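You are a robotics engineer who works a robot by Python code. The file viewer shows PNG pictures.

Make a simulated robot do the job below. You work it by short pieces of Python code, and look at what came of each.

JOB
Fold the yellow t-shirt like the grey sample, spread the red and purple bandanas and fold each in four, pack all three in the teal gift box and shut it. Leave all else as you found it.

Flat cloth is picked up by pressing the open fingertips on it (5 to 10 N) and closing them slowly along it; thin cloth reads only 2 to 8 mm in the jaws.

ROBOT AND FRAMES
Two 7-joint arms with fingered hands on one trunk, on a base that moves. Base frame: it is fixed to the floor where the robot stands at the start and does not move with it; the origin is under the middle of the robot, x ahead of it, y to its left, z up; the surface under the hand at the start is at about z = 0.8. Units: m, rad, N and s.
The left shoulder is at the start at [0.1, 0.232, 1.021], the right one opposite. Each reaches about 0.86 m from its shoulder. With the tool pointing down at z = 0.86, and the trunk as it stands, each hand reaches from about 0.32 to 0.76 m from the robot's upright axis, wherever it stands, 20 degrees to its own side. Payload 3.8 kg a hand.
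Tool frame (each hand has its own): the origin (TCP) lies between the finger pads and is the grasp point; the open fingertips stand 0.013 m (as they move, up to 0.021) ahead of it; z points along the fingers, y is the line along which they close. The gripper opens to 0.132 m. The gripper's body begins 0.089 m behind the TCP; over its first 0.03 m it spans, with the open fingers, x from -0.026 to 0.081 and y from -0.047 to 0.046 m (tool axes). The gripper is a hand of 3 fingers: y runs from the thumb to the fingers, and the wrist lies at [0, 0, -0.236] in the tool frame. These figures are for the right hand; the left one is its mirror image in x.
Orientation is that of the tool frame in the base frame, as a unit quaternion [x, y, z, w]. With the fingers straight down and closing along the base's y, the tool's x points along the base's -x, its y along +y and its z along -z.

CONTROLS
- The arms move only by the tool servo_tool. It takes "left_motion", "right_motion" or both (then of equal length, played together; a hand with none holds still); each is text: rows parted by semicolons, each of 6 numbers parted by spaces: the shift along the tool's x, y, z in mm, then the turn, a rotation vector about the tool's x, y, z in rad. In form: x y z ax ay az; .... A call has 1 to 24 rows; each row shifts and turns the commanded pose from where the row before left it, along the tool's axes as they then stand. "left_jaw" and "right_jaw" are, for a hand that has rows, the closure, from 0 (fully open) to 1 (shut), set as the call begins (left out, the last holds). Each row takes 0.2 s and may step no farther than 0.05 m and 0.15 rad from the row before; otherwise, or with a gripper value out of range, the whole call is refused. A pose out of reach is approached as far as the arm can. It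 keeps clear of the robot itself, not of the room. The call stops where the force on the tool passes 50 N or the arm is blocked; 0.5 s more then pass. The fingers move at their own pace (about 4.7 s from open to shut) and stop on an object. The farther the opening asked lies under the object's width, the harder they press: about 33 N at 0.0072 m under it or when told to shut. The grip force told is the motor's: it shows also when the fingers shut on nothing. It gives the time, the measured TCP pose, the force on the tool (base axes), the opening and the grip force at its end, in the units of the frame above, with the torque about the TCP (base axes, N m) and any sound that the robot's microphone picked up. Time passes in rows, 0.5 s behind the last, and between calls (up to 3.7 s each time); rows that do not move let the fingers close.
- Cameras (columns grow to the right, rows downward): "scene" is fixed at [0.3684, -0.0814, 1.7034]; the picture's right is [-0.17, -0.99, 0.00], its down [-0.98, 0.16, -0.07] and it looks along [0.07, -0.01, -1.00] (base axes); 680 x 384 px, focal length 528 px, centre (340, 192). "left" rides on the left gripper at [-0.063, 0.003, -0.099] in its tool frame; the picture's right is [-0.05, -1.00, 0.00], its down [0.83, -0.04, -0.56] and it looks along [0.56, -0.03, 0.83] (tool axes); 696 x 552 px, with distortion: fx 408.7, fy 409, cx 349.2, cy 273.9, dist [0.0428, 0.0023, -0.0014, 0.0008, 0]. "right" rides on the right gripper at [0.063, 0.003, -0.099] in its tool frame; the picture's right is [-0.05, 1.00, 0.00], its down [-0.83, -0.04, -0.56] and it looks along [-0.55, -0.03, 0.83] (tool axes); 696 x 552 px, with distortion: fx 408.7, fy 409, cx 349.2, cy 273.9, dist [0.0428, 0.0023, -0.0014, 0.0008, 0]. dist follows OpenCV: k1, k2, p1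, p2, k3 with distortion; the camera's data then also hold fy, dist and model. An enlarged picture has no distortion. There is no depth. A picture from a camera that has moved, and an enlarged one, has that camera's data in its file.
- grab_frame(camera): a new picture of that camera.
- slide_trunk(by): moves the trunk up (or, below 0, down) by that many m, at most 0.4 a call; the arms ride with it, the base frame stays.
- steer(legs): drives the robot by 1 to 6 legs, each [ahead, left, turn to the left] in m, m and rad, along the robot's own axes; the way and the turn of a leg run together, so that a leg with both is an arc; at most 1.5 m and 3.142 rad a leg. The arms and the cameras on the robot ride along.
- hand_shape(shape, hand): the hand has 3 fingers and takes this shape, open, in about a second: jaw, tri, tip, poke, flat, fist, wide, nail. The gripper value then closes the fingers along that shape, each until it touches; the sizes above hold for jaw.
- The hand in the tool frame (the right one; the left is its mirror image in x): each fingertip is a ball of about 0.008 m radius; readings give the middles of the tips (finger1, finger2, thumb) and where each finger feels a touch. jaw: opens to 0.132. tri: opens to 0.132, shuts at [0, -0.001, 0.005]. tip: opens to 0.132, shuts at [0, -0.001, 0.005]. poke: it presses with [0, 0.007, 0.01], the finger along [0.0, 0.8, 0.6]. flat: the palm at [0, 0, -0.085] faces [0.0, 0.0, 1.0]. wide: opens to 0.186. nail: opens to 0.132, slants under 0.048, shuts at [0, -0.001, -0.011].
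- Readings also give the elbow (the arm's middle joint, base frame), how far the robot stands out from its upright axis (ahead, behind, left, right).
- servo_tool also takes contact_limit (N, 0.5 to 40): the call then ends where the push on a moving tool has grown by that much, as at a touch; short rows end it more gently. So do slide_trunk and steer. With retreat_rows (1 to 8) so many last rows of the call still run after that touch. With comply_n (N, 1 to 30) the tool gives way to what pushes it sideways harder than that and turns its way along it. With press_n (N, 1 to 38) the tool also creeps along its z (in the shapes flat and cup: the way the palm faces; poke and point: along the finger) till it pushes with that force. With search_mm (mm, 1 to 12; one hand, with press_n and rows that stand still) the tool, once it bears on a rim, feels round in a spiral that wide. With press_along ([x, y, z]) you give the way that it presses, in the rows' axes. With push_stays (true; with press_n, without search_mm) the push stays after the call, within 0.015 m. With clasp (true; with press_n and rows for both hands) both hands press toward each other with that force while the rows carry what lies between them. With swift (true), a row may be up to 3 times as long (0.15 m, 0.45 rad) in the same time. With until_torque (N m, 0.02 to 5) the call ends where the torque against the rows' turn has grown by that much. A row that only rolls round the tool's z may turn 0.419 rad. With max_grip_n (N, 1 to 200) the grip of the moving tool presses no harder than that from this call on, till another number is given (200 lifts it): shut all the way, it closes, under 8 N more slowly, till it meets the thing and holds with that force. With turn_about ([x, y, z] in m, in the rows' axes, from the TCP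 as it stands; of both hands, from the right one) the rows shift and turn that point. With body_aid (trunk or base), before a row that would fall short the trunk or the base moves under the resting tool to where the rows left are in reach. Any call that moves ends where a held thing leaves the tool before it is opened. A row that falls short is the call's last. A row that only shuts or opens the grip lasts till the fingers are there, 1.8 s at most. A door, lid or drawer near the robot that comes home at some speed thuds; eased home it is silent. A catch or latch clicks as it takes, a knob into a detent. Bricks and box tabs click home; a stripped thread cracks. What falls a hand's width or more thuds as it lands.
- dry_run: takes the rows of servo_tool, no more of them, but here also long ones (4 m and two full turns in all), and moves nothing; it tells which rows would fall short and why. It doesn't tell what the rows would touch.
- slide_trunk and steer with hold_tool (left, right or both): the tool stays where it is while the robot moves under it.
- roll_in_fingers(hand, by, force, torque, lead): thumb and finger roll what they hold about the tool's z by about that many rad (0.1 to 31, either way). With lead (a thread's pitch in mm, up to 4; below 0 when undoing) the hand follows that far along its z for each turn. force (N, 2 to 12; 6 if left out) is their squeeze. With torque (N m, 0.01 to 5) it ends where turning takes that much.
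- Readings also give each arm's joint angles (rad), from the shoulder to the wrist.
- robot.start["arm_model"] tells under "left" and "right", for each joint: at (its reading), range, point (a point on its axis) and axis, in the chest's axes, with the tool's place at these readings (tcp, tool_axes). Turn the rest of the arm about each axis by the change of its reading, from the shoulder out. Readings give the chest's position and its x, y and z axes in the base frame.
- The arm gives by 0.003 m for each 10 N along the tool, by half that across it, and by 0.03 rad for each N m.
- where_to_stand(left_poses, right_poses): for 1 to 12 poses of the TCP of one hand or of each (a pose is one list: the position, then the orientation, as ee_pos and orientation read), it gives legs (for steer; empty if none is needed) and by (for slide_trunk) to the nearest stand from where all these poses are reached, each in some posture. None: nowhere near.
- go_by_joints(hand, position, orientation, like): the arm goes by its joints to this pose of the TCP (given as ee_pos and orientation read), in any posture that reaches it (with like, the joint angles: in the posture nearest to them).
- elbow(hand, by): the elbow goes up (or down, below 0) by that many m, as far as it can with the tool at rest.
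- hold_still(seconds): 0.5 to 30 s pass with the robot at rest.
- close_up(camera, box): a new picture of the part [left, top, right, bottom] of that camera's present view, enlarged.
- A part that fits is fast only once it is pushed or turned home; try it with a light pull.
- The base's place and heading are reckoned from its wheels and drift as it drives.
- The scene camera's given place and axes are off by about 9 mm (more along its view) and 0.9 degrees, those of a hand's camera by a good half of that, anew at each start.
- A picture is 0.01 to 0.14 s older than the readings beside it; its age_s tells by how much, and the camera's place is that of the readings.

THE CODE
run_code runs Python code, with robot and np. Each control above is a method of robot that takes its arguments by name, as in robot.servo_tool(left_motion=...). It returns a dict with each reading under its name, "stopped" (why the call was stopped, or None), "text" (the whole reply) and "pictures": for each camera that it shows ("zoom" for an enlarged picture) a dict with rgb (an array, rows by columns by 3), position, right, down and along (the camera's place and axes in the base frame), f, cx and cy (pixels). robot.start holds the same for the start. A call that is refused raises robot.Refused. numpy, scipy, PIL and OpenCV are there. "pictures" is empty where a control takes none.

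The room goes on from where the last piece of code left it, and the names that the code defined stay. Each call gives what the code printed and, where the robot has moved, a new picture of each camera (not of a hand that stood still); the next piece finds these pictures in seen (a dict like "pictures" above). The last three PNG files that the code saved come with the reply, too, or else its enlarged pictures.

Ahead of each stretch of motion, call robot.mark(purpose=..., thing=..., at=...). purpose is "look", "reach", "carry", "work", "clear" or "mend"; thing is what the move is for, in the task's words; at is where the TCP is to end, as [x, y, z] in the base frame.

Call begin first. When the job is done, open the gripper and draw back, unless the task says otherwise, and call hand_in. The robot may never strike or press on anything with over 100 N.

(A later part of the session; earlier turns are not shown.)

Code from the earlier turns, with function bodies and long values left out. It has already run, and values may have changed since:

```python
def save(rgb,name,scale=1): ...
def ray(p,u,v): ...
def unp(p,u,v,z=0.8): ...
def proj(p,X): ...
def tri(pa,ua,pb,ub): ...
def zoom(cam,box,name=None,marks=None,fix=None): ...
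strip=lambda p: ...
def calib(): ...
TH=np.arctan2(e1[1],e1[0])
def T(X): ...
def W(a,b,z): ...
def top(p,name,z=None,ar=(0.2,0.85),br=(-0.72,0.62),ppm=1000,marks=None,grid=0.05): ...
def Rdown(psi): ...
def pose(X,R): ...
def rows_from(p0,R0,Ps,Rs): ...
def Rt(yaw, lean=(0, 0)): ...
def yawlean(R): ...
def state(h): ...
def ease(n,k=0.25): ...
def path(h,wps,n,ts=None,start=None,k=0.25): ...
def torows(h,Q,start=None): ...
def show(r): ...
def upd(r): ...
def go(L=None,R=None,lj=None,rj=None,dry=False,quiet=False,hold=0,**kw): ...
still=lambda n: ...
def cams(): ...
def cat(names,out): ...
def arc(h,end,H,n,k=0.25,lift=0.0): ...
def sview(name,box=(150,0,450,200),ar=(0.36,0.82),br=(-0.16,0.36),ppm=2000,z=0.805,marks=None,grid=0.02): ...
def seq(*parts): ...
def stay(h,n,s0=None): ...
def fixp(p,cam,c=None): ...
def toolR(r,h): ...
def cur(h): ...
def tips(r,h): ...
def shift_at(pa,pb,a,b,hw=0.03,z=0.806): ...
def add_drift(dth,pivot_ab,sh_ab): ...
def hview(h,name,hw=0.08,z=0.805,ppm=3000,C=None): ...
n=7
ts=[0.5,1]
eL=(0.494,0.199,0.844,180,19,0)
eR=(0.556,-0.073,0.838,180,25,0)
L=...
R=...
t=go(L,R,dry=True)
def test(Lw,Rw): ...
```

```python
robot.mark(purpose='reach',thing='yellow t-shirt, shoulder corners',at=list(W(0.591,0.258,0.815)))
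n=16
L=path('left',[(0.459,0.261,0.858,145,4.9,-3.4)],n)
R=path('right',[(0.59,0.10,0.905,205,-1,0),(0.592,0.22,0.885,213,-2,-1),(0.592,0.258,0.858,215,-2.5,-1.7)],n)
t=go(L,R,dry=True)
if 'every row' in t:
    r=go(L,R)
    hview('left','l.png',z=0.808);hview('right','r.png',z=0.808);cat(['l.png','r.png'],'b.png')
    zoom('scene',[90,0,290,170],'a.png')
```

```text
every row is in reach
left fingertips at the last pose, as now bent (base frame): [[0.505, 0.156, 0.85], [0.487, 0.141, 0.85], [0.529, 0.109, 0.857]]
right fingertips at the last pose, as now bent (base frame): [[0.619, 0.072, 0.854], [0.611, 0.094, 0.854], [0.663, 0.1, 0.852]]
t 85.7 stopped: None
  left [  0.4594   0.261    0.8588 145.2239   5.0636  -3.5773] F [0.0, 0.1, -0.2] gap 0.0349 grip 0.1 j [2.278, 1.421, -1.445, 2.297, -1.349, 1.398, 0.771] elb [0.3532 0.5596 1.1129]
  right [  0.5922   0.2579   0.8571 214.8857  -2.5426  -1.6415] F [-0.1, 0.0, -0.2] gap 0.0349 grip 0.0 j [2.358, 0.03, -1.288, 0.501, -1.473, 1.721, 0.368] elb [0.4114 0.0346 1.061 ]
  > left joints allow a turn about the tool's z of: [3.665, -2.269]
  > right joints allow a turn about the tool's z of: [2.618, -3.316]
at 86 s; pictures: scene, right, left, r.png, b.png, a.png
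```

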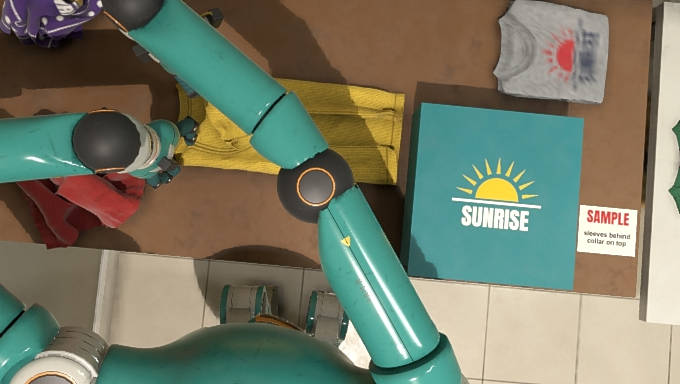

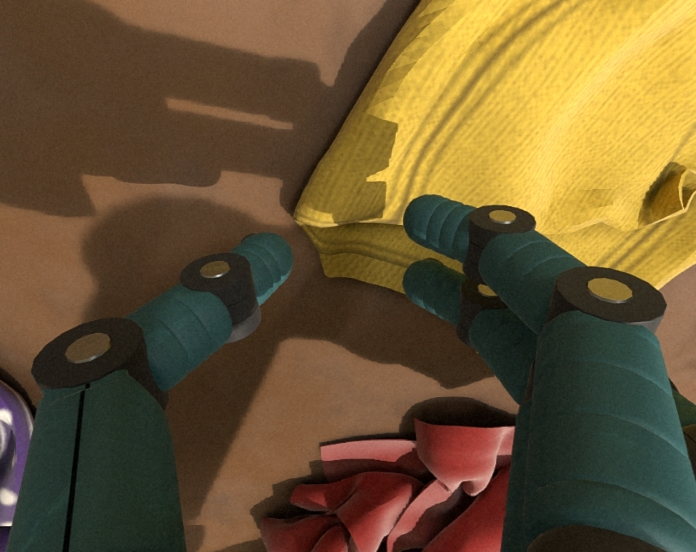

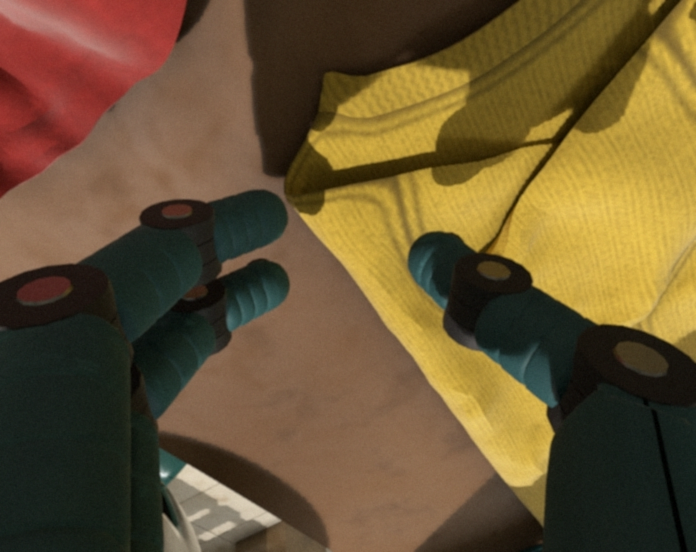

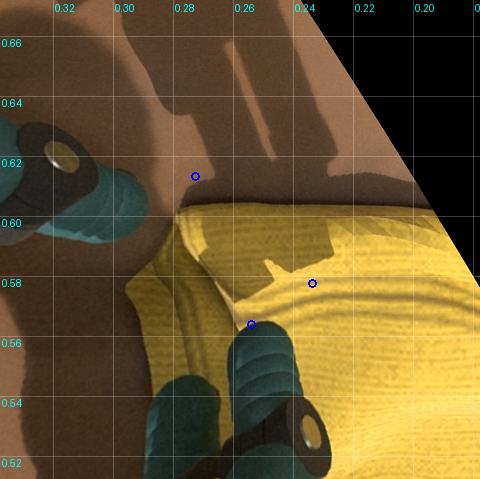

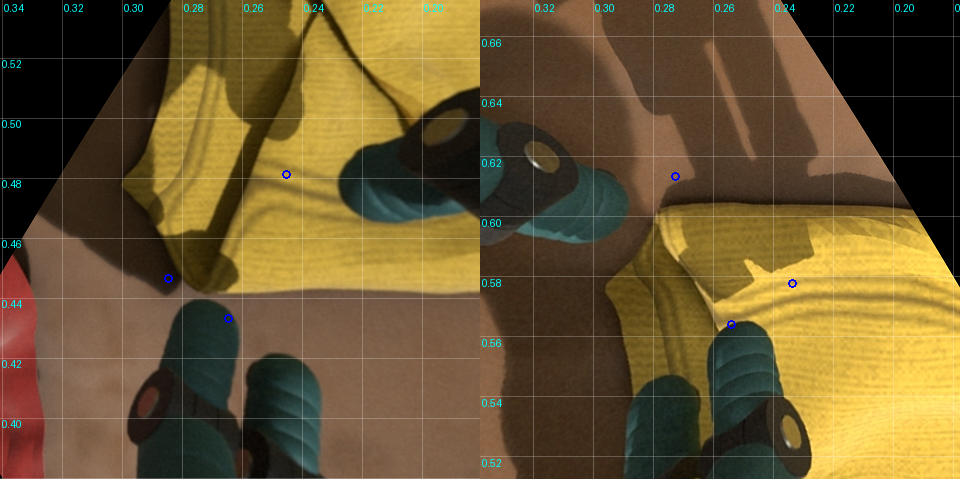

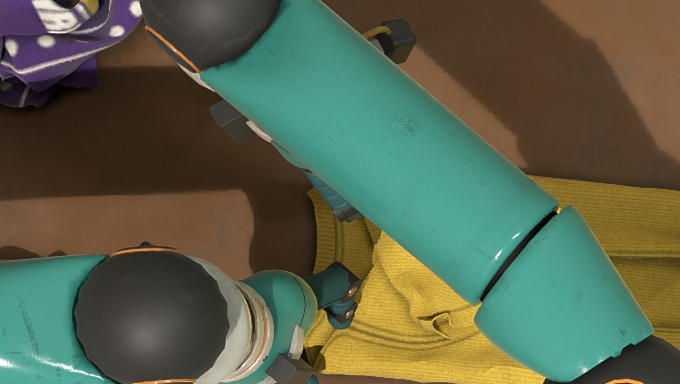

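```python
r=go('0 1 7 0 0 0; 0 1 7 0 0 0; 0 0.5 5 0 0 0; '+still(9),'0 0 7 0 0 0; 0 0 7 0 0 0; 0 0 5 0 0 0; '+still(9),press_n=6)
if r['left_force'][2]>3 and r['right_force'][2]>3:
    robot.mark(purpose='work',thing='yellow t-shirt, pinch shoulders',at=list(W(0.586,0.254,0.815)))
    r=go('0 -1.5 0 0 0 0; '*4+still(5),'0 1.5 0 0 0 0; '*4+still(5),lj=1,rj=1,press_n=6)
```

```text
t 88.6 stopped: None
  left [  0.4602   0.2597   0.8193 145.3318   4.9328  -3.3847] F [-1.4, 1.5, 7.7] gap 0.0346 grip 0.1 j [2.19, 1.391, -1.48, 2.314, -1.459, 1.34, 0.803] elb [0.3621 0.5569 1.0953]
  right [  0.5898   0.2558   0.8137 214.7921  -2.5425  -1.6385] F [0.5, 0.0, 5.3] gap 0.0346 grip 0.0 j [2.274, 0.058, -1.316, 0.607, -1.497, 1.655, 0.422] elb [0.4222 0.0208 1.0368]
  > left_touch: [[-0.0119, 0.0236, 0.0133], [0.0116, 0.0234, 0.0141], -]
  > left joints allow a turn about the tool's z of: [3.665, -2.094]
  > right joints allow a turn about the tool's z of: [2.618, -3.316]
t 90.9 stopped: None
  left [  0.4666   0.2554   0.8187 145.371    5.4568  -3.7201] F [0.9, -0.9, 5.3] gap 0.0 grip 33.2 j [2.185, 1.377, -1.477, 2.299, -1.473, 1.335, 0.803] elb [0.3659 0.5547 1.094 ]
  right [  0.5837   0.2527   0.8142 214.8857  -2.6204  -1.8571] F [-2.3, -0.5, 5.2] gap 0.0 grip 33.0 j [2.267, 0.093, -1.314, 0.686, -1.494, 1.656, 0.464] elb [0.4269 0.0108 1.038 ]
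  > left joints allow a turn about the tool's z of: [3.665, -2.094]
  > right joints allow a turn about the tool's z of: [2.443, -3.316]
at 91 s; pictures: scene, right, left
```

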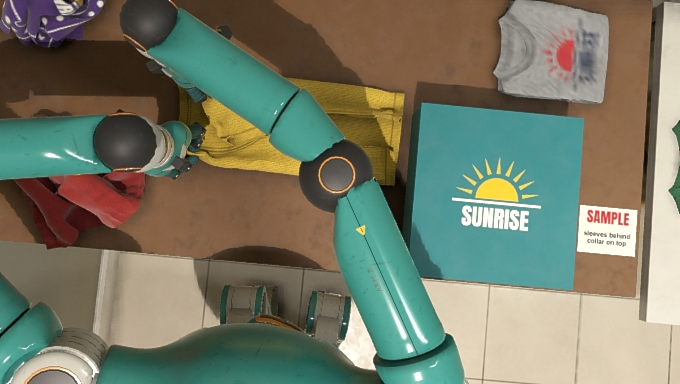

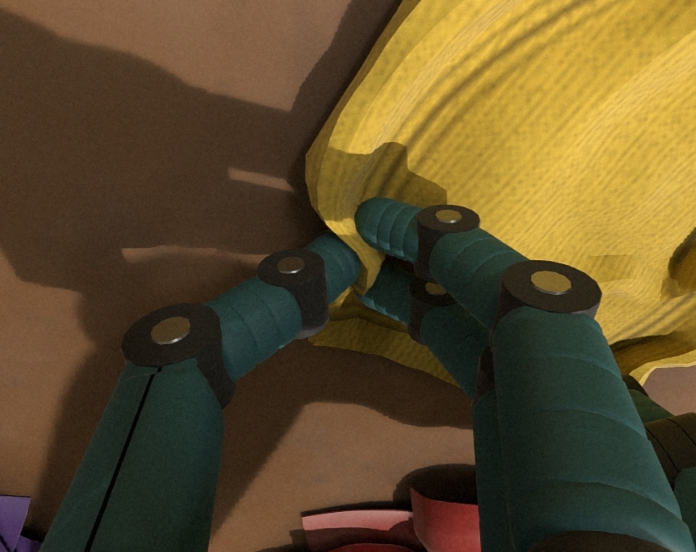

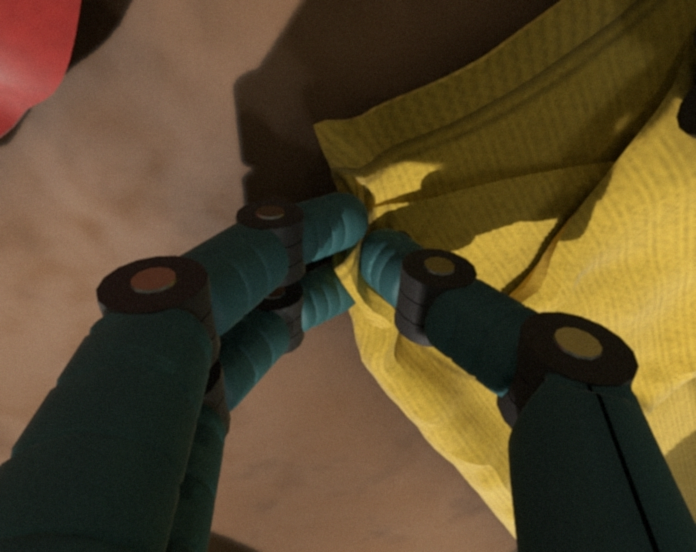

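```python
robot.mark(purpose='work',thing='yellow t-shirt, fold in half',at=list(W(0.525,-0.03,0.855)))
prof=[(0.248,0.858,0),(0.215,0.90,0),(0.15,0.925,3),(0.075,0.92,8),(0.025,0.897,12),(-0.003,0.875,15)]
n=22; ts=[0.14,0.31,0.52,0.74,0.89,1]
L=path('left',[(0.465,b,z,145,5,l) for b,z,l in prof],n,ts=ts)
R=path('right',[(0.584,b,z-0.002,215,-2,l) for b,z,l in prof],n,ts=ts)
t=go(L,R,dry=True)
if 'every row' in t:
    r=go(L,R)
    sview('a.png',box=(200,20,450,220),ar=(0.38,0.70),br=(-0.16,0.24),ppm=2400);
```

```text
every row is in reach
left fingertips at the last pose, as now bent (base frame): [[0.454, -0.116, 0.869], [0.435, -0.129, 0.863], [0.453, -0.132, 0.866]]
right fingertips at the last pose, as now bent (base frame): [[0.557, -0.171, 0.862], [0.55, -0.149, 0.868], [0.566, -0.156, 0.867]]
t 96.1 stopped: None
  left [  0.4636  -0.0022   0.8707 144.6989   4.9361  14.9777] F [0.2, 0.5, 0.1] gap 0.0 grip 32.4 j [2.506, 0.34, -1.511, 1.468, -1.262, 1.688, 1.012] elb [0.4335 0.2321 1.1311]
  right [  0.5849  -0.0029   0.8705 214.7961  -2.1634  14.9595] F [-0.4, 0.1, -0.3] gap 0.0 grip 33.5 j [1.97, 1.052, -1.052, 1.639, -1.344, 1.573, 0.445] elb [ 0.4181 -0.3014  1.035 ]
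  > left joints allow a turn about the tool's z of: [4.014, -2.269]
  > right joints allow a turn about the tool's z of: [2.618, -3.491]
at 96 s; pictures: scene, right, left, a.png
```

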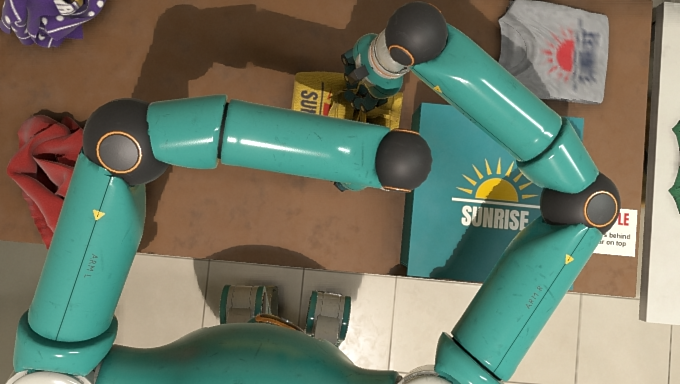

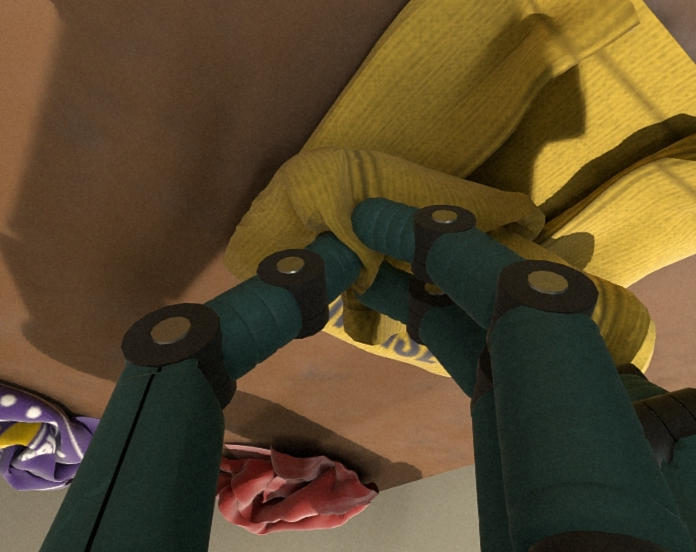

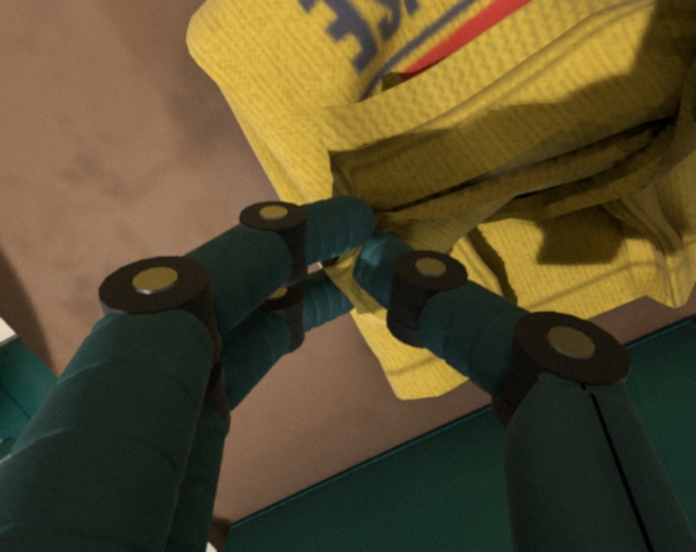

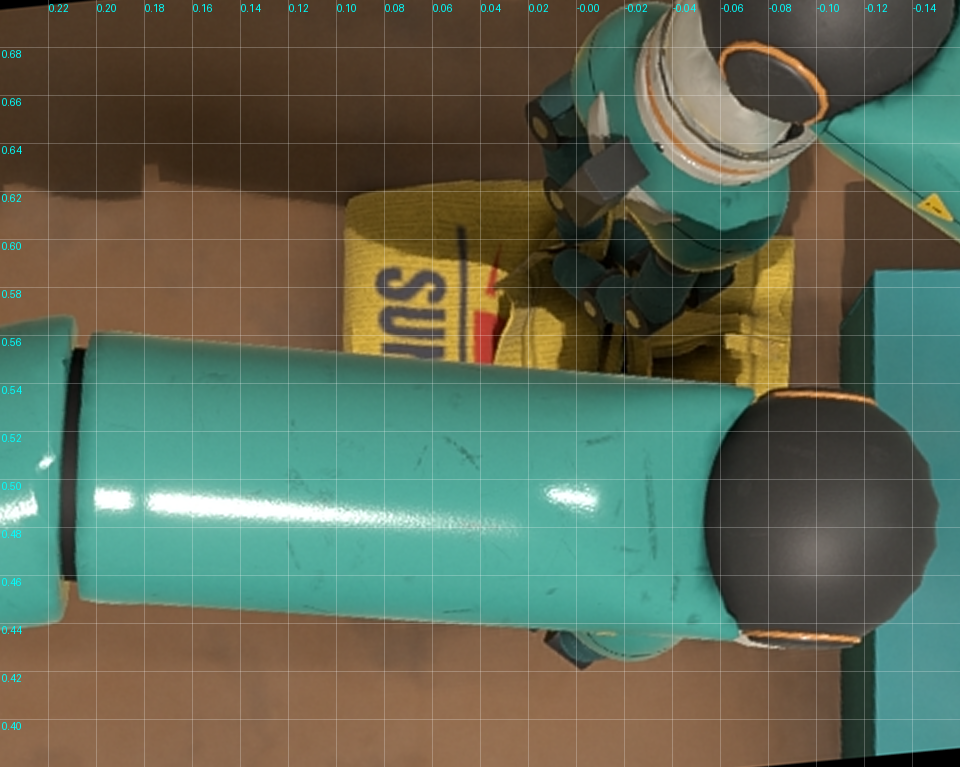

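```python
eL=(0.463,-0.018,0.862,145,4,34); eR=(0.586,-0.018,0.861,215,-2,34)
L=path('left',[eL],9); R=path('right',[eR],9)
t=go(L,R,dry=True)
if 'every row' in t:
    r=go(L,R)
    zoom('scene',[270,50,440,200],'a.png')
```

```text
every row is in reach
left fingertips at the last pose, as now bent (base frame): [[0.45, -0.132, 0.865], [0.432, -0.143, 0.852], [0.447, -0.145, 0.857]]
right fingertips at the last pose, as now bent (base frame): [[0.556, -0.182, 0.849], [0.548, -0.163, 0.86], [0.564, -0.17, 0.859]]
t 102.5 stopped: None
  left [  0.4624  -0.019    0.8613 144.8272   3.8608  34.1599] F [0.1, 0.6, 0.2] gap 0.0 grip 33.0 j [2.609, -0.002, -1.752, 1.018, -1.103, 1.885, 0.812] elb [0.3827 0.1326 1.1179]
  right [  0.5855  -0.0177   0.8608 215.1062  -2.0542  34.2388] F [-0.1, -0.1, -0.4] gap 0.0 grip 32.9 j [1.73, 1.204, -0.895, 1.686, -1.18, 1.332, 0.239] elb [ 0.3789 -0.3555  0.9992]
  > left joints allow a turn about the tool's z of: [3.84, -2.443]
  > right joints allow a turn about the tool's z of: [2.967, -3.316]
at 103 s; pictures: scene, right, left, a.png
```

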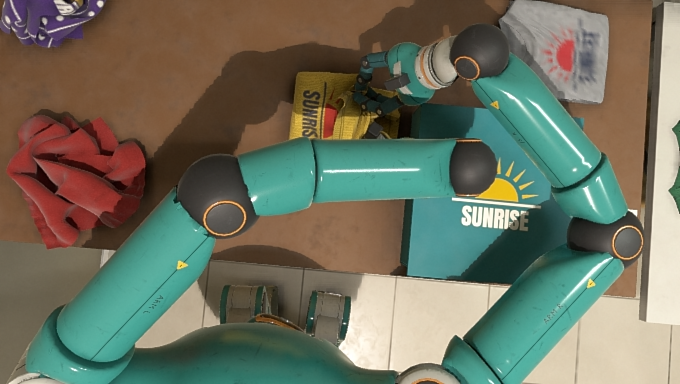

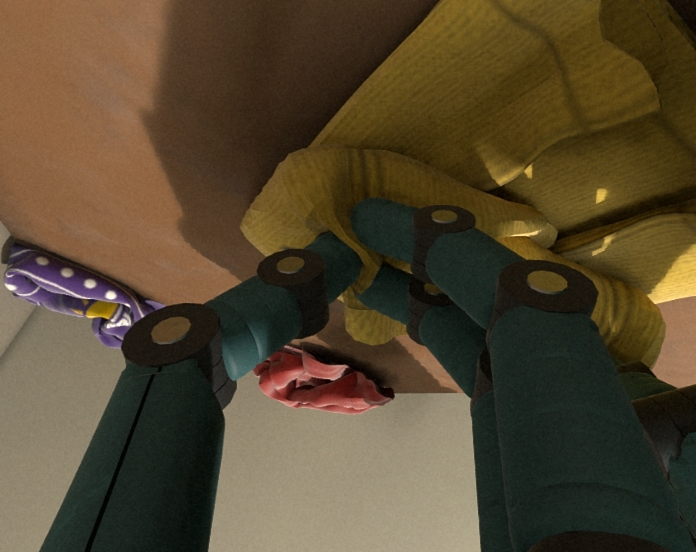

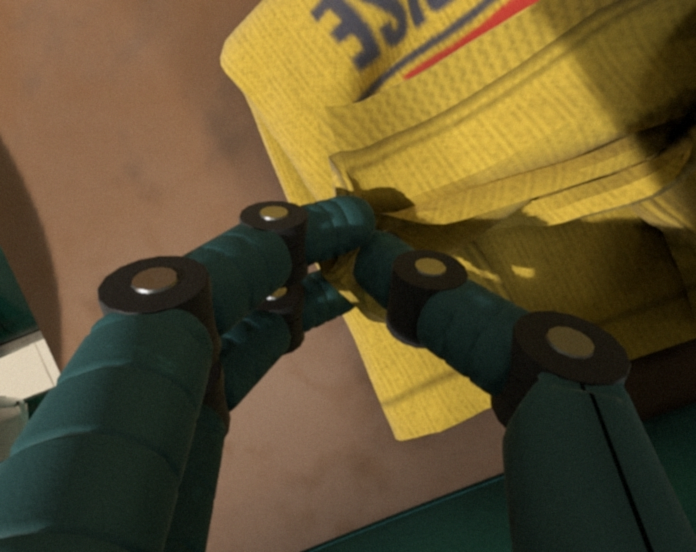

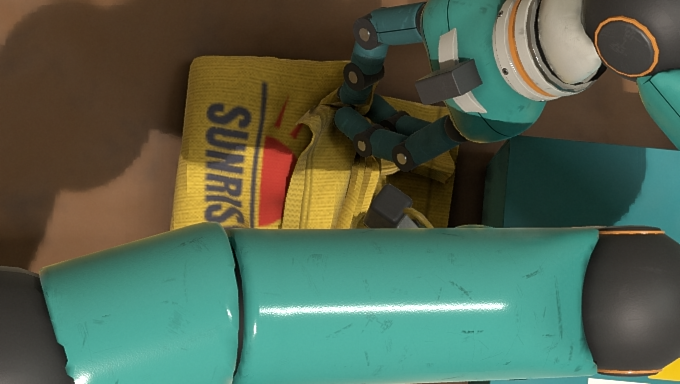

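```python
robot.mark(purpose='clear',thing='yellow t-shirt',at=list(W(0.44,0.10,0.95)))
L=seq(stay('left',5),path('left',[(0.458,-0.036,0.89,145,4,30),(0.45,-0.02,0.93,148,2,15),(0.44,0.08,0.95,160,0,0)],15))
R=seq(stay('right',5),path('right',[(0.592,-0.036,0.89,215,-2,30),(0.60,-0.04,0.92,208,0,16),(0.60,-0.05,0.94,195,0,0)],15))
t=go(L,R,dry=True)
if 'every row' in t:
    r=go(L,R,lj=0.72,rj=0.72)
    sview('a.png',box=(240,30,440,210),ar=(0.38,0.68),br=(-0.16,0.16),ppm=2600,z=0.82);
```

```text
every row is in reach
left fingertips at the last pose, as now bent (base frame): [[0.452, -0.029, 0.946], [0.437, -0.048, 0.945], [0.453, -0.045, 0.947]]
right fingertips at the last pose, as now bent (base frame): [[0.556, -0.22, 0.936], [0.556, -0.196, 0.935], [0.568, -0.208, 0.937]]
t 108.0 stopped: None
  left [  0.4402   0.0804   0.9503 160.1845  -0.0841  -0.0779] F [-0.1, 0.1, -0.1] gap 0.0378 grip 0.2 j [2.662, 0.819, -1.531, 1.852, -1.009, 1.47, 1.206] elb [0.4109 0.3763 1.2011]
  right [  0.6001  -0.0501   0.9407 195.2525   0.0996  -0.0567] F [0.1, -0.5, 0.1] gap 0.0384 grip 0.1 j [2.229, 1.038, -1.194, 1.506, -1.354, 1.817, 0.738] elb [ 0.419  -0.2783  1.0981]
  > left joints allow a turn about the tool's z of: [4.363, -1.92]
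  > right joints allow a turn about the tool's z of: [2.269, -3.665]
at 108 s; pictures: scene, right, left, a.png
```

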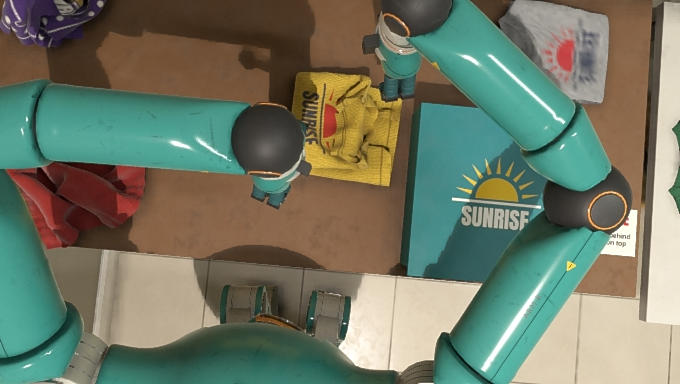

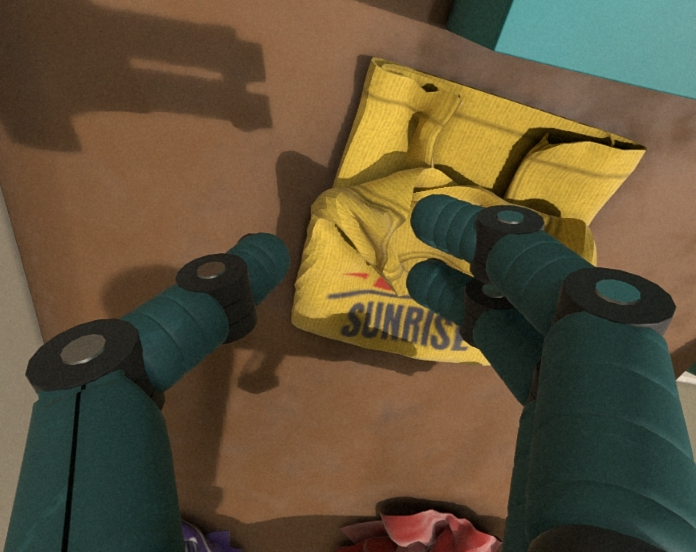

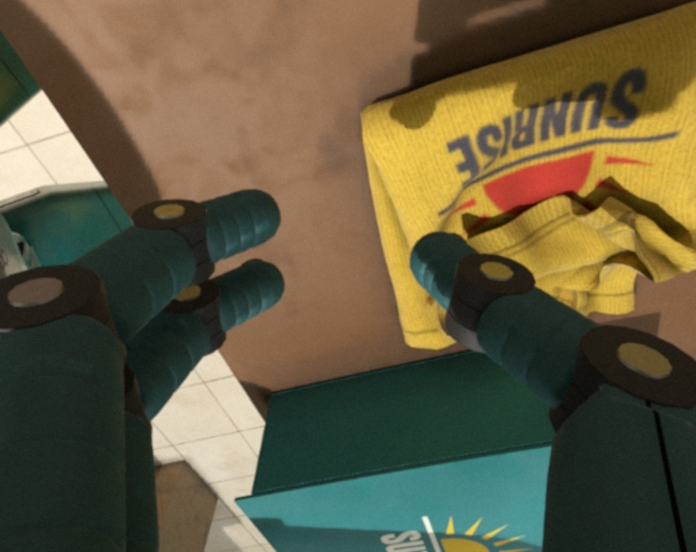

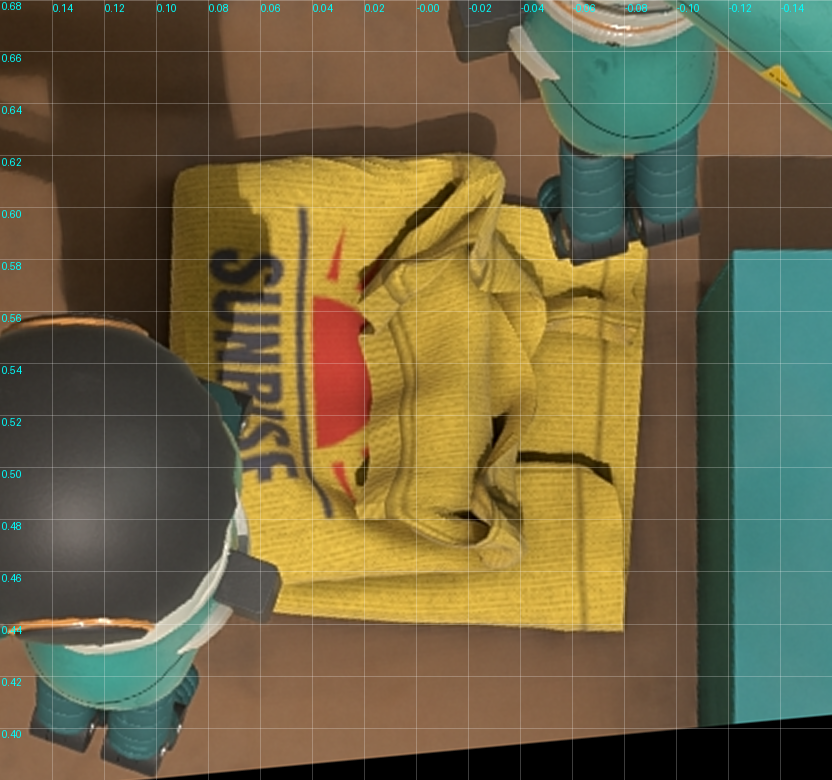

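```python
za=fixp(zoom('left',[440,150,696,350],'a.png'),'left'); zb_=fixp(zoom('scene',[300,70,413,170],'b.png'),'scene'); zc=fixp(zoom('right',[290,130,490,330],'c.png'),'right')
```

```text
at 108 s; pictures: a.png, b.png, c.png
```

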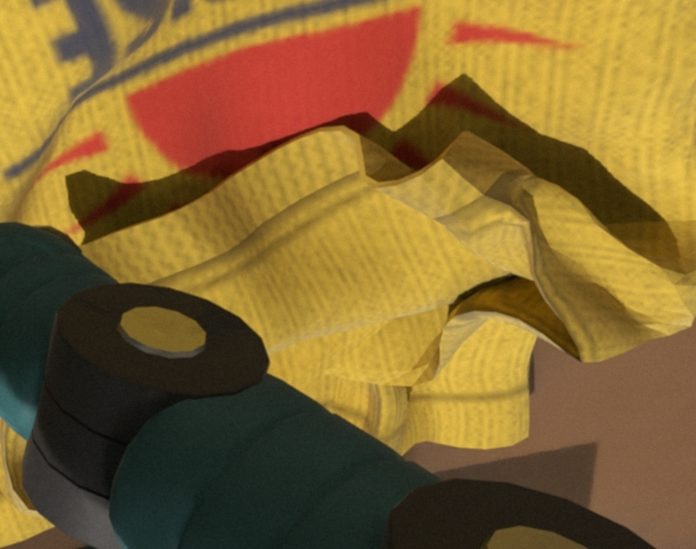

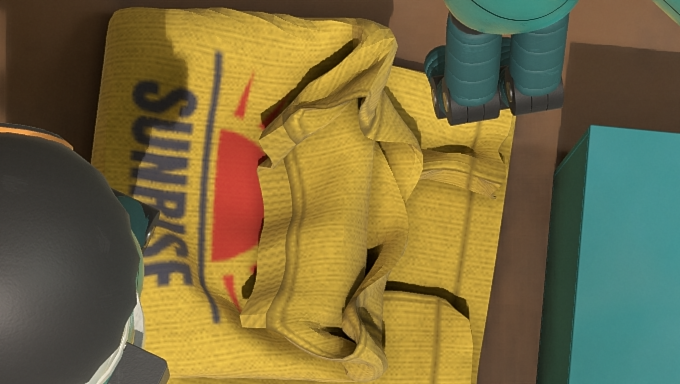

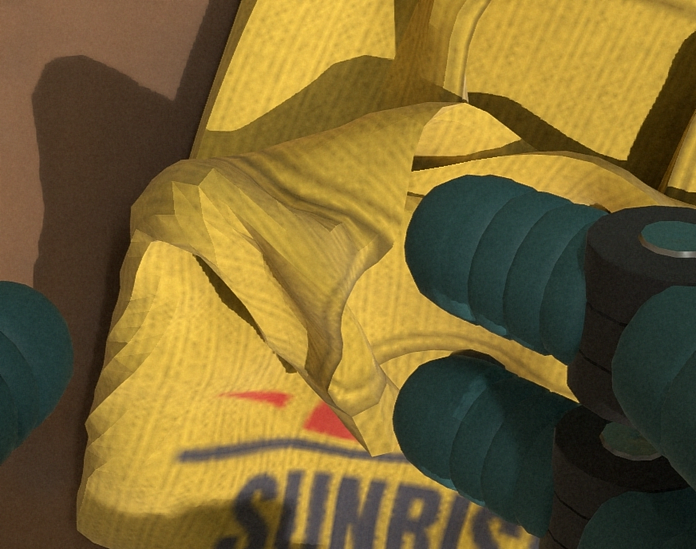

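```python
for nm,l,sc,rr in [('far collar pt',(466,132),(260,140),(373,456)),('kink',(343,126),(256,167),None),('near collar pt',(82,245),(240,325),None),('sun far',(420,8),(219,130),(303,432)),('sun near',(127,97),(213,261),None),('ray tip',(577,46),(252,72),(220,394))]:
    out=[nm]
    X,e=tri(za,l,zb_,sc); out+=[T(X),round(e,4)]
    if rr: X,e=tri(zb_,sc,zc,rr); out+=[T(X),round(e,4)]; X,e=tri(zc,rr,za,l); out+=[T(X),round(e,4)]
    print(*out)
```

```text
far collar pt [0.5572 0.0218 0.8499] 0.0019 [0.555  0.0214 0.8566] 0.0002 [0.5551 0.024  0.8539] 0.0022
kink [0.5454 0.0213 0.8336] 0.0053
near collar pt [0.4808 0.0225 0.8557] 0.0088
sun far [0.5621 0.039  0.8268] 0.0039 [0.564  0.0397 0.8261] 0.0004 [0.5623 0.0386 0.8259] 0.0036
sun near [0.5047 0.0367 0.8275] 0.0035
ray tip [0.5869 0.0268 0.8356] 0.0038 [0.5874 0.0272 0.8362] 0.0022 [0.5858 0.0263 0.8357] 0.0016
at 108 s; pictures: none, as the robot has not moved
```

```python
robot.mark(purpose='mend',thing='yellow t-shirt, collar',at=list(W(0.519,0.014,0.846)))
n=18
L=seq(path('left',[(0.45,0.24,0.95,180,0,0)],11)); L=seq(L,stay('left',n-11,L[-1]))
R=path('right',[(0.53,0.0,0.905,255,0,-9),(0.519,0.016,0.875,270,0,-12),(0.519,0.014,0.8465,270,0,-12)],n,ts=[0.6,0.8,1])
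t=go(L,R,dry=True)
if 'every row' in t:
    r=go(L,R,rj=0.81,hold=2); print(r.get('right_mean force'))
    zoom('right',[220,130,480,370],'a.png')
```

```text
every row is in reach
left fingertips at the last pose, as now bent (base frame): [[0.475, 0.13, 0.946], [0.468, 0.107, 0.946], [0.524, 0.104, 0.947]]
right fingertips at the last pose, as now bent (base frame): [[0.508, -0.154, 0.847], [0.485, -0.147, 0.847], [0.511, -0.1, 0.837]]
t 112.0 stopped: None
  left [  0.4505   0.2398   0.9504 179.7273   0.       0.    ] F [-0.1, 0.2, 0.1] gap 0.0378 grip 0.0 j [2.656, 1.307, -1.611, 2.103, -1.028, 1.532, 1.306] elb [0.3515 0.5195 1.1829]
  right [  0.5198   0.0145   0.8461 269.9206   0.114  -12.0369] F [0.1, 0.1, 0.3] gap 0.0259 grip 0.2 j [2.265, 0.871, -1.44, 1.803, -1.384, 1.702, -0.161] elb [ 0.4406 -0.2279  1.0928]
  > left joints allow a turn about the tool's z of: [4.538, -1.745]
  > right joints allow a turn about the tool's z of: [3.142, -2.793]
[0.04, 0.05, 0.18]
at 112 s; pictures: scene, right, left, a.png
```

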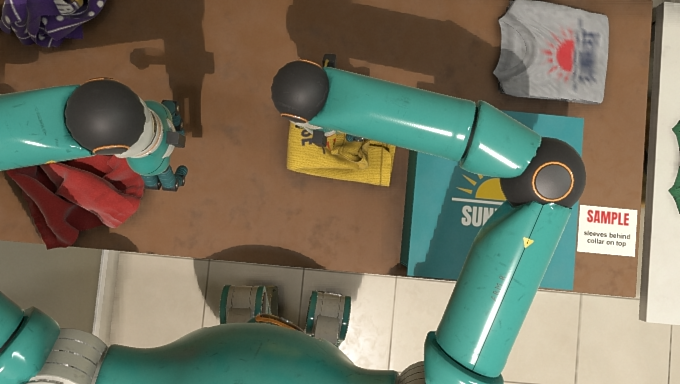

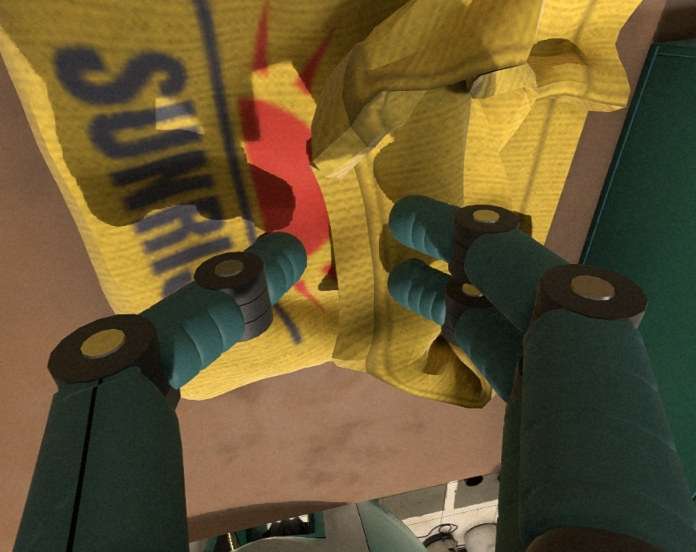

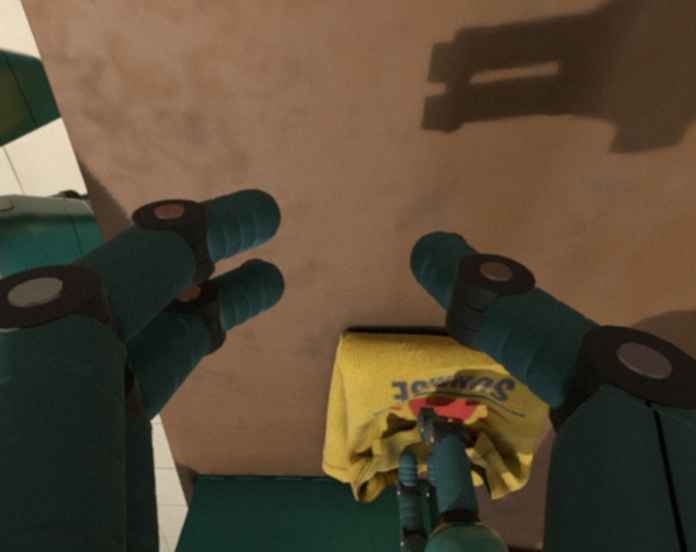

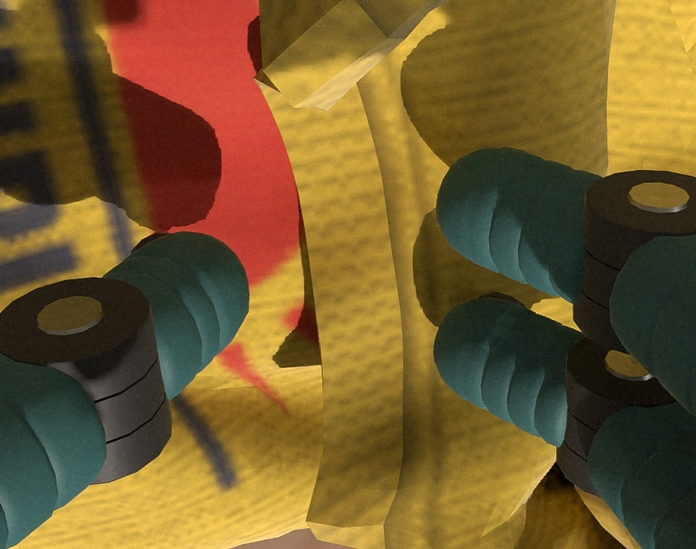

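```python
e=(0.520,0.0135,0.837,270,0,-12)
r=go(R=path('right',[e],3),hold=2); print(r.get('right_mean force'))
e2=(0.520,0.009,0.836,270,0,-12)
R=seq(path('right',[e2],4),stay('right',3,e2),path('right',[(0.519,0.002,0.862,270,0,-10),(0.517,-0.018,0.885,270,0,-5)],8,start=e2))
r=go(R=R,rj=1)
```

```text
t 113.1 stopped: None
  left [  0.4505   0.2398   0.9504 179.7273   0.       0.    ] F [0.0, 0.0, 0.2] gap 0.0378 grip 0.0 j [2.656, 1.307, -1.613, 2.103, -1.028, 1.532, 1.306] elb [0.3515 0.5195 1.1829]
  right [  0.5205   0.0135   0.8371 269.9206   0.114  -12.0369] F [0.2, -0.1, 0.0] gap 0.0259 grip 0.1 j [2.25, 0.869, -1.447, 1.805, -1.4, 1.689, -0.161] elb [ 0.4417 -0.2275  1.088 ]
  > right joints allow a turn about the tool's z of: [3.142, -2.793]
[0.27, -0.22, 0.16]
Traceback (most recent call last):
  File "code47", line 4, in <module>
    R=seq(path('right',[e2],4),stay('right',3,e2),path('right',[(0.519,0.002,0.862,270,0,-10),(0.517,-0.018,0.885,270,0,-5)],8,start=e2))
          ~~~~^^^^^^^^^^^^^^^^
  File "code5", line 35, in path
    K=[state(h) if start is None else np.array(start,float)]
       ~~~~~^^^
  File "code5", line 30, in state
    p,R=cur(h); y,la,lb=yawlean(R); y=YAW[h]+(y-YAW[h]+180)%360-180
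                        ~~~~~~~^^^
  File "code5", line 27, in yawlean
    return np.degrees(np.arctan2(R0[1,1],R0[0,1])-TH),np.degrees(v@e1),np.degrees(v@e2)
                                                                                  ~^~~
ValueError: matmul: Input operand 1 has a mismatch in its core dimension 0, with gufunc signature (n?,k),(k,m?)->(n?,m?) (size 6 is different from 3)
at 113 s; pictures: scene, right
```

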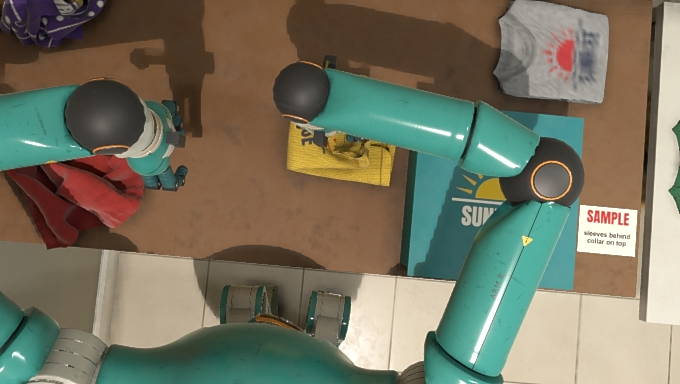

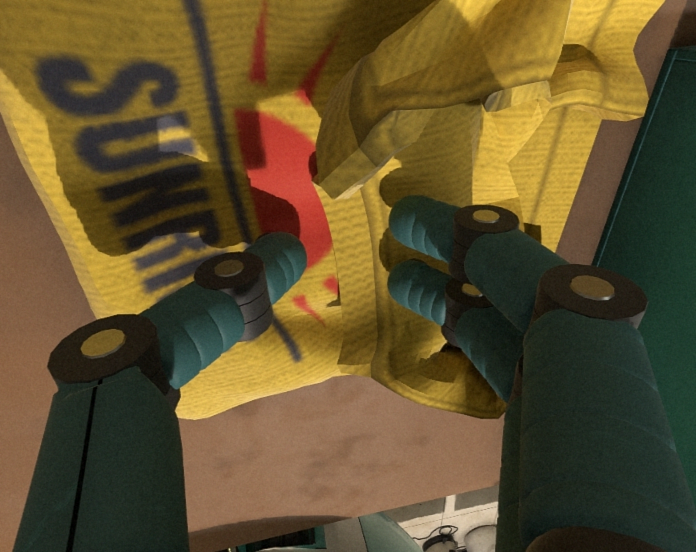

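```python
E1=np.array([np.cos(TH),np.sin(TH),0]); E2=np.array([-np.sin(TH),np.cos(TH),0]); e1=E1.copy(); e2=E2.copy()
def T(X): X=np.asarray(X); return np.stack([X@E1,X@E2,X[...,2]],-1)
def W(a,b,z): return a*E1+b*E2+np.array([0,0,z])
q=(0.520,0.012,0.8325,270,0,-12)
R=seq(path('right',[q],2),stay('right',5,q),path('right',[(0.519,0.002,0.862,270,0,-10),(0.517,-0.018,0.885,270,0,-5)],8,start=q))
r=go(R=R,rj=1)
zoom('left',[300,300,580,530],'a.png');
```

```text
t 116.6 stopped: None
  left [  0.4505   0.2398   0.9504 179.7273   0.       0.    ] F [-0.2, 0.3, 0.1] gap 0.0378 grip 0.1 j [2.656, 1.307, -1.611, 2.103, -1.028, 1.532, 1.306] elb [0.3515 0.5195 1.1829]
  right [  0.5165  -0.0185   0.8852 269.9979  -0.3614  -5.0229] F [0.3, 0.0, -0.1] gap 0.0 grip 2.8 j [2.26, 1.056, -1.342, 1.878, -1.309, 1.688, -0.246] elb [ 0.4157 -0.2813  1.103 ]
  > right joints allow a turn about the tool's z of: [3.316, -2.793]
at 117 s; pictures: scene, right, a.png
```

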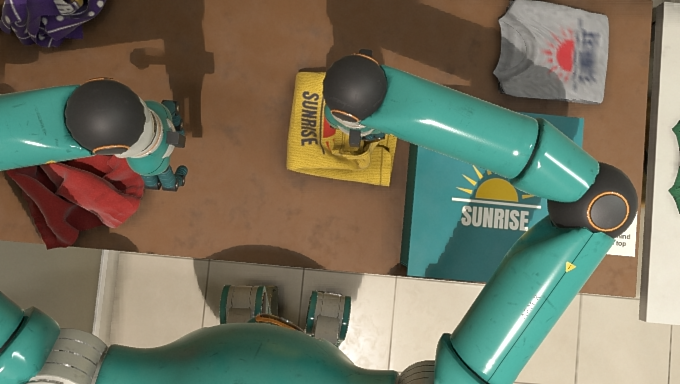

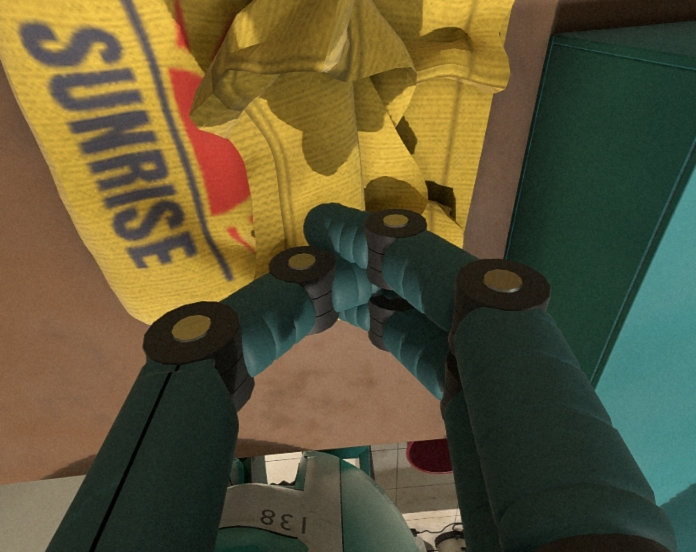

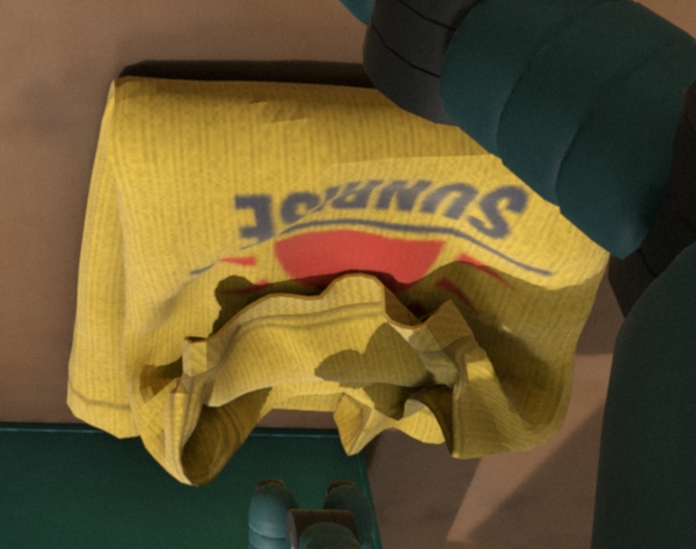

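```python
za=fixp(zoom('left',[350,380,530,500],'a.png'),'left'); zc=fixp(zoom('right',[150,0,450,240],'c.png'),'right')
for nm,X in [('far pt',W(0.556,0.022,0.854)),('near pt',W(0.481,0.0225,0.855)),('kink',W(0.545,0.021,0.84))]: print(nm,proj(za,X),proj(zc,X))
```

```text
far pt [[486.2267 286.2601]] [[ 98.4961 223.8406]]
near pt [[112.456 278.173]] [[211.0315 691.6166]]
kink [[415.4711 227.2557]] [[146.9384 283.2235]]
at 119 s; pictures: a.png, c.png
```

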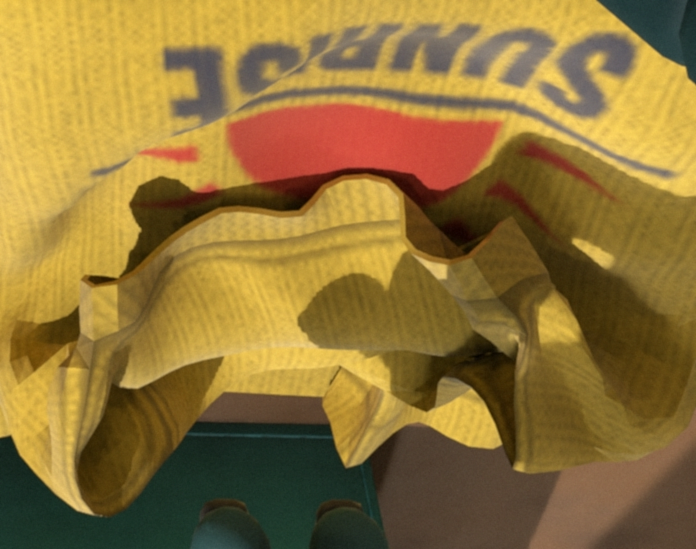

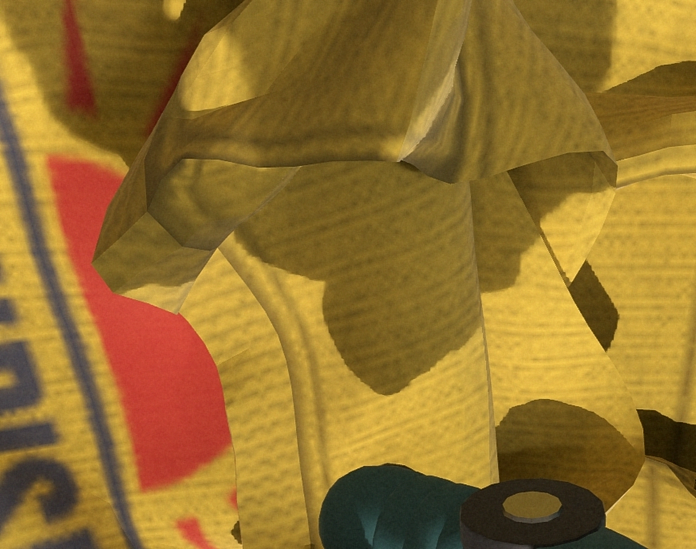

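```python
zb_=fixp(zoom('scene',[300,120,413,190],'b.png'),'scene')
o,d=ray(za,83,279)
pts_=[o+d*(z-o[2])/d[2] for z in(0.83,0.84,0.85,0.86)]
print(T(np.array(pts_)),proj(zb_,pts_))
print(T(tri(za,(513,217),zc,(93,263))[0]),tri(za,(513,217),zc,(93,263))[1])
```

```text
[[ 0.479  -0.0144  0.83  ]
 [ 0.4775  0.0001  0.84  ]
 [ 0.476   0.0147  0.85  ]
 [ 0.4744  0.0292  0.86  ]] [[319.2106 203.402 ]
 [271.6036 199.8585]
 [222.8542 196.2299]
 [172.9208 192.5133]]
[0.5556 0.0291 0.8455] 0.01329944488705835
at 121 s; pictures: b.png
```

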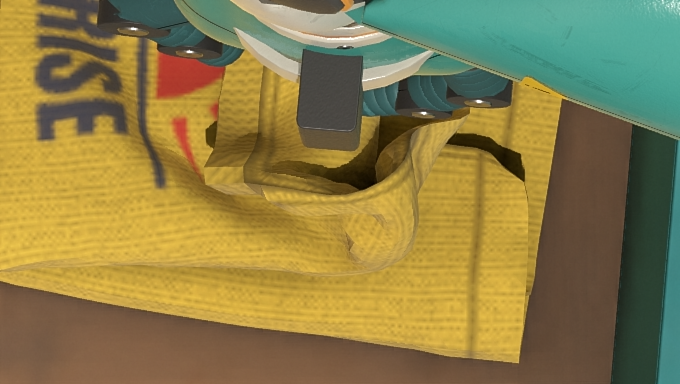

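```python
robot.mark(purpose='mend',thing='yellow t-shirt, near collar point',at=list(W(0.477,0.008,0.846)))
R=path('right',[(0.482,0.006,0.885,190,0,-3),(0.477,0.008,0.846,180,0,-8)],20,ts=[0.72,1])
r=go(R=R,rj=0.81)
zoom('right',[220,130,480,370],'a.png');zoom('left',[330,380,510,520],'b.png');
```

```text
t 125.6 stopped: None
  left [  0.4504   0.2398   0.9505 179.7273   0.       0.    ] F [-0.1, 0.1, 0.0] gap 0.0378 grip 0.0 j [2.658, 1.307, -1.611, 2.101, -1.028, 1.534, 1.306] elb [0.3516 0.5197 1.1821]
  right [  0.4771   0.0085   0.8458 180.2575   0.0281  -7.9392] F [0.2, 0.1, -0.1] gap 0.0243 grip 0.1 j [2.367, 0.974, -1.545, 2.002, -1.3, 1.538, 1.489] elb [ 0.4234 -0.2521  1.1219]
  > right joints allow a turn about the tool's z of: [1.571, -4.538]
at 126 s; pictures: scene, right, a.png, b.png
```

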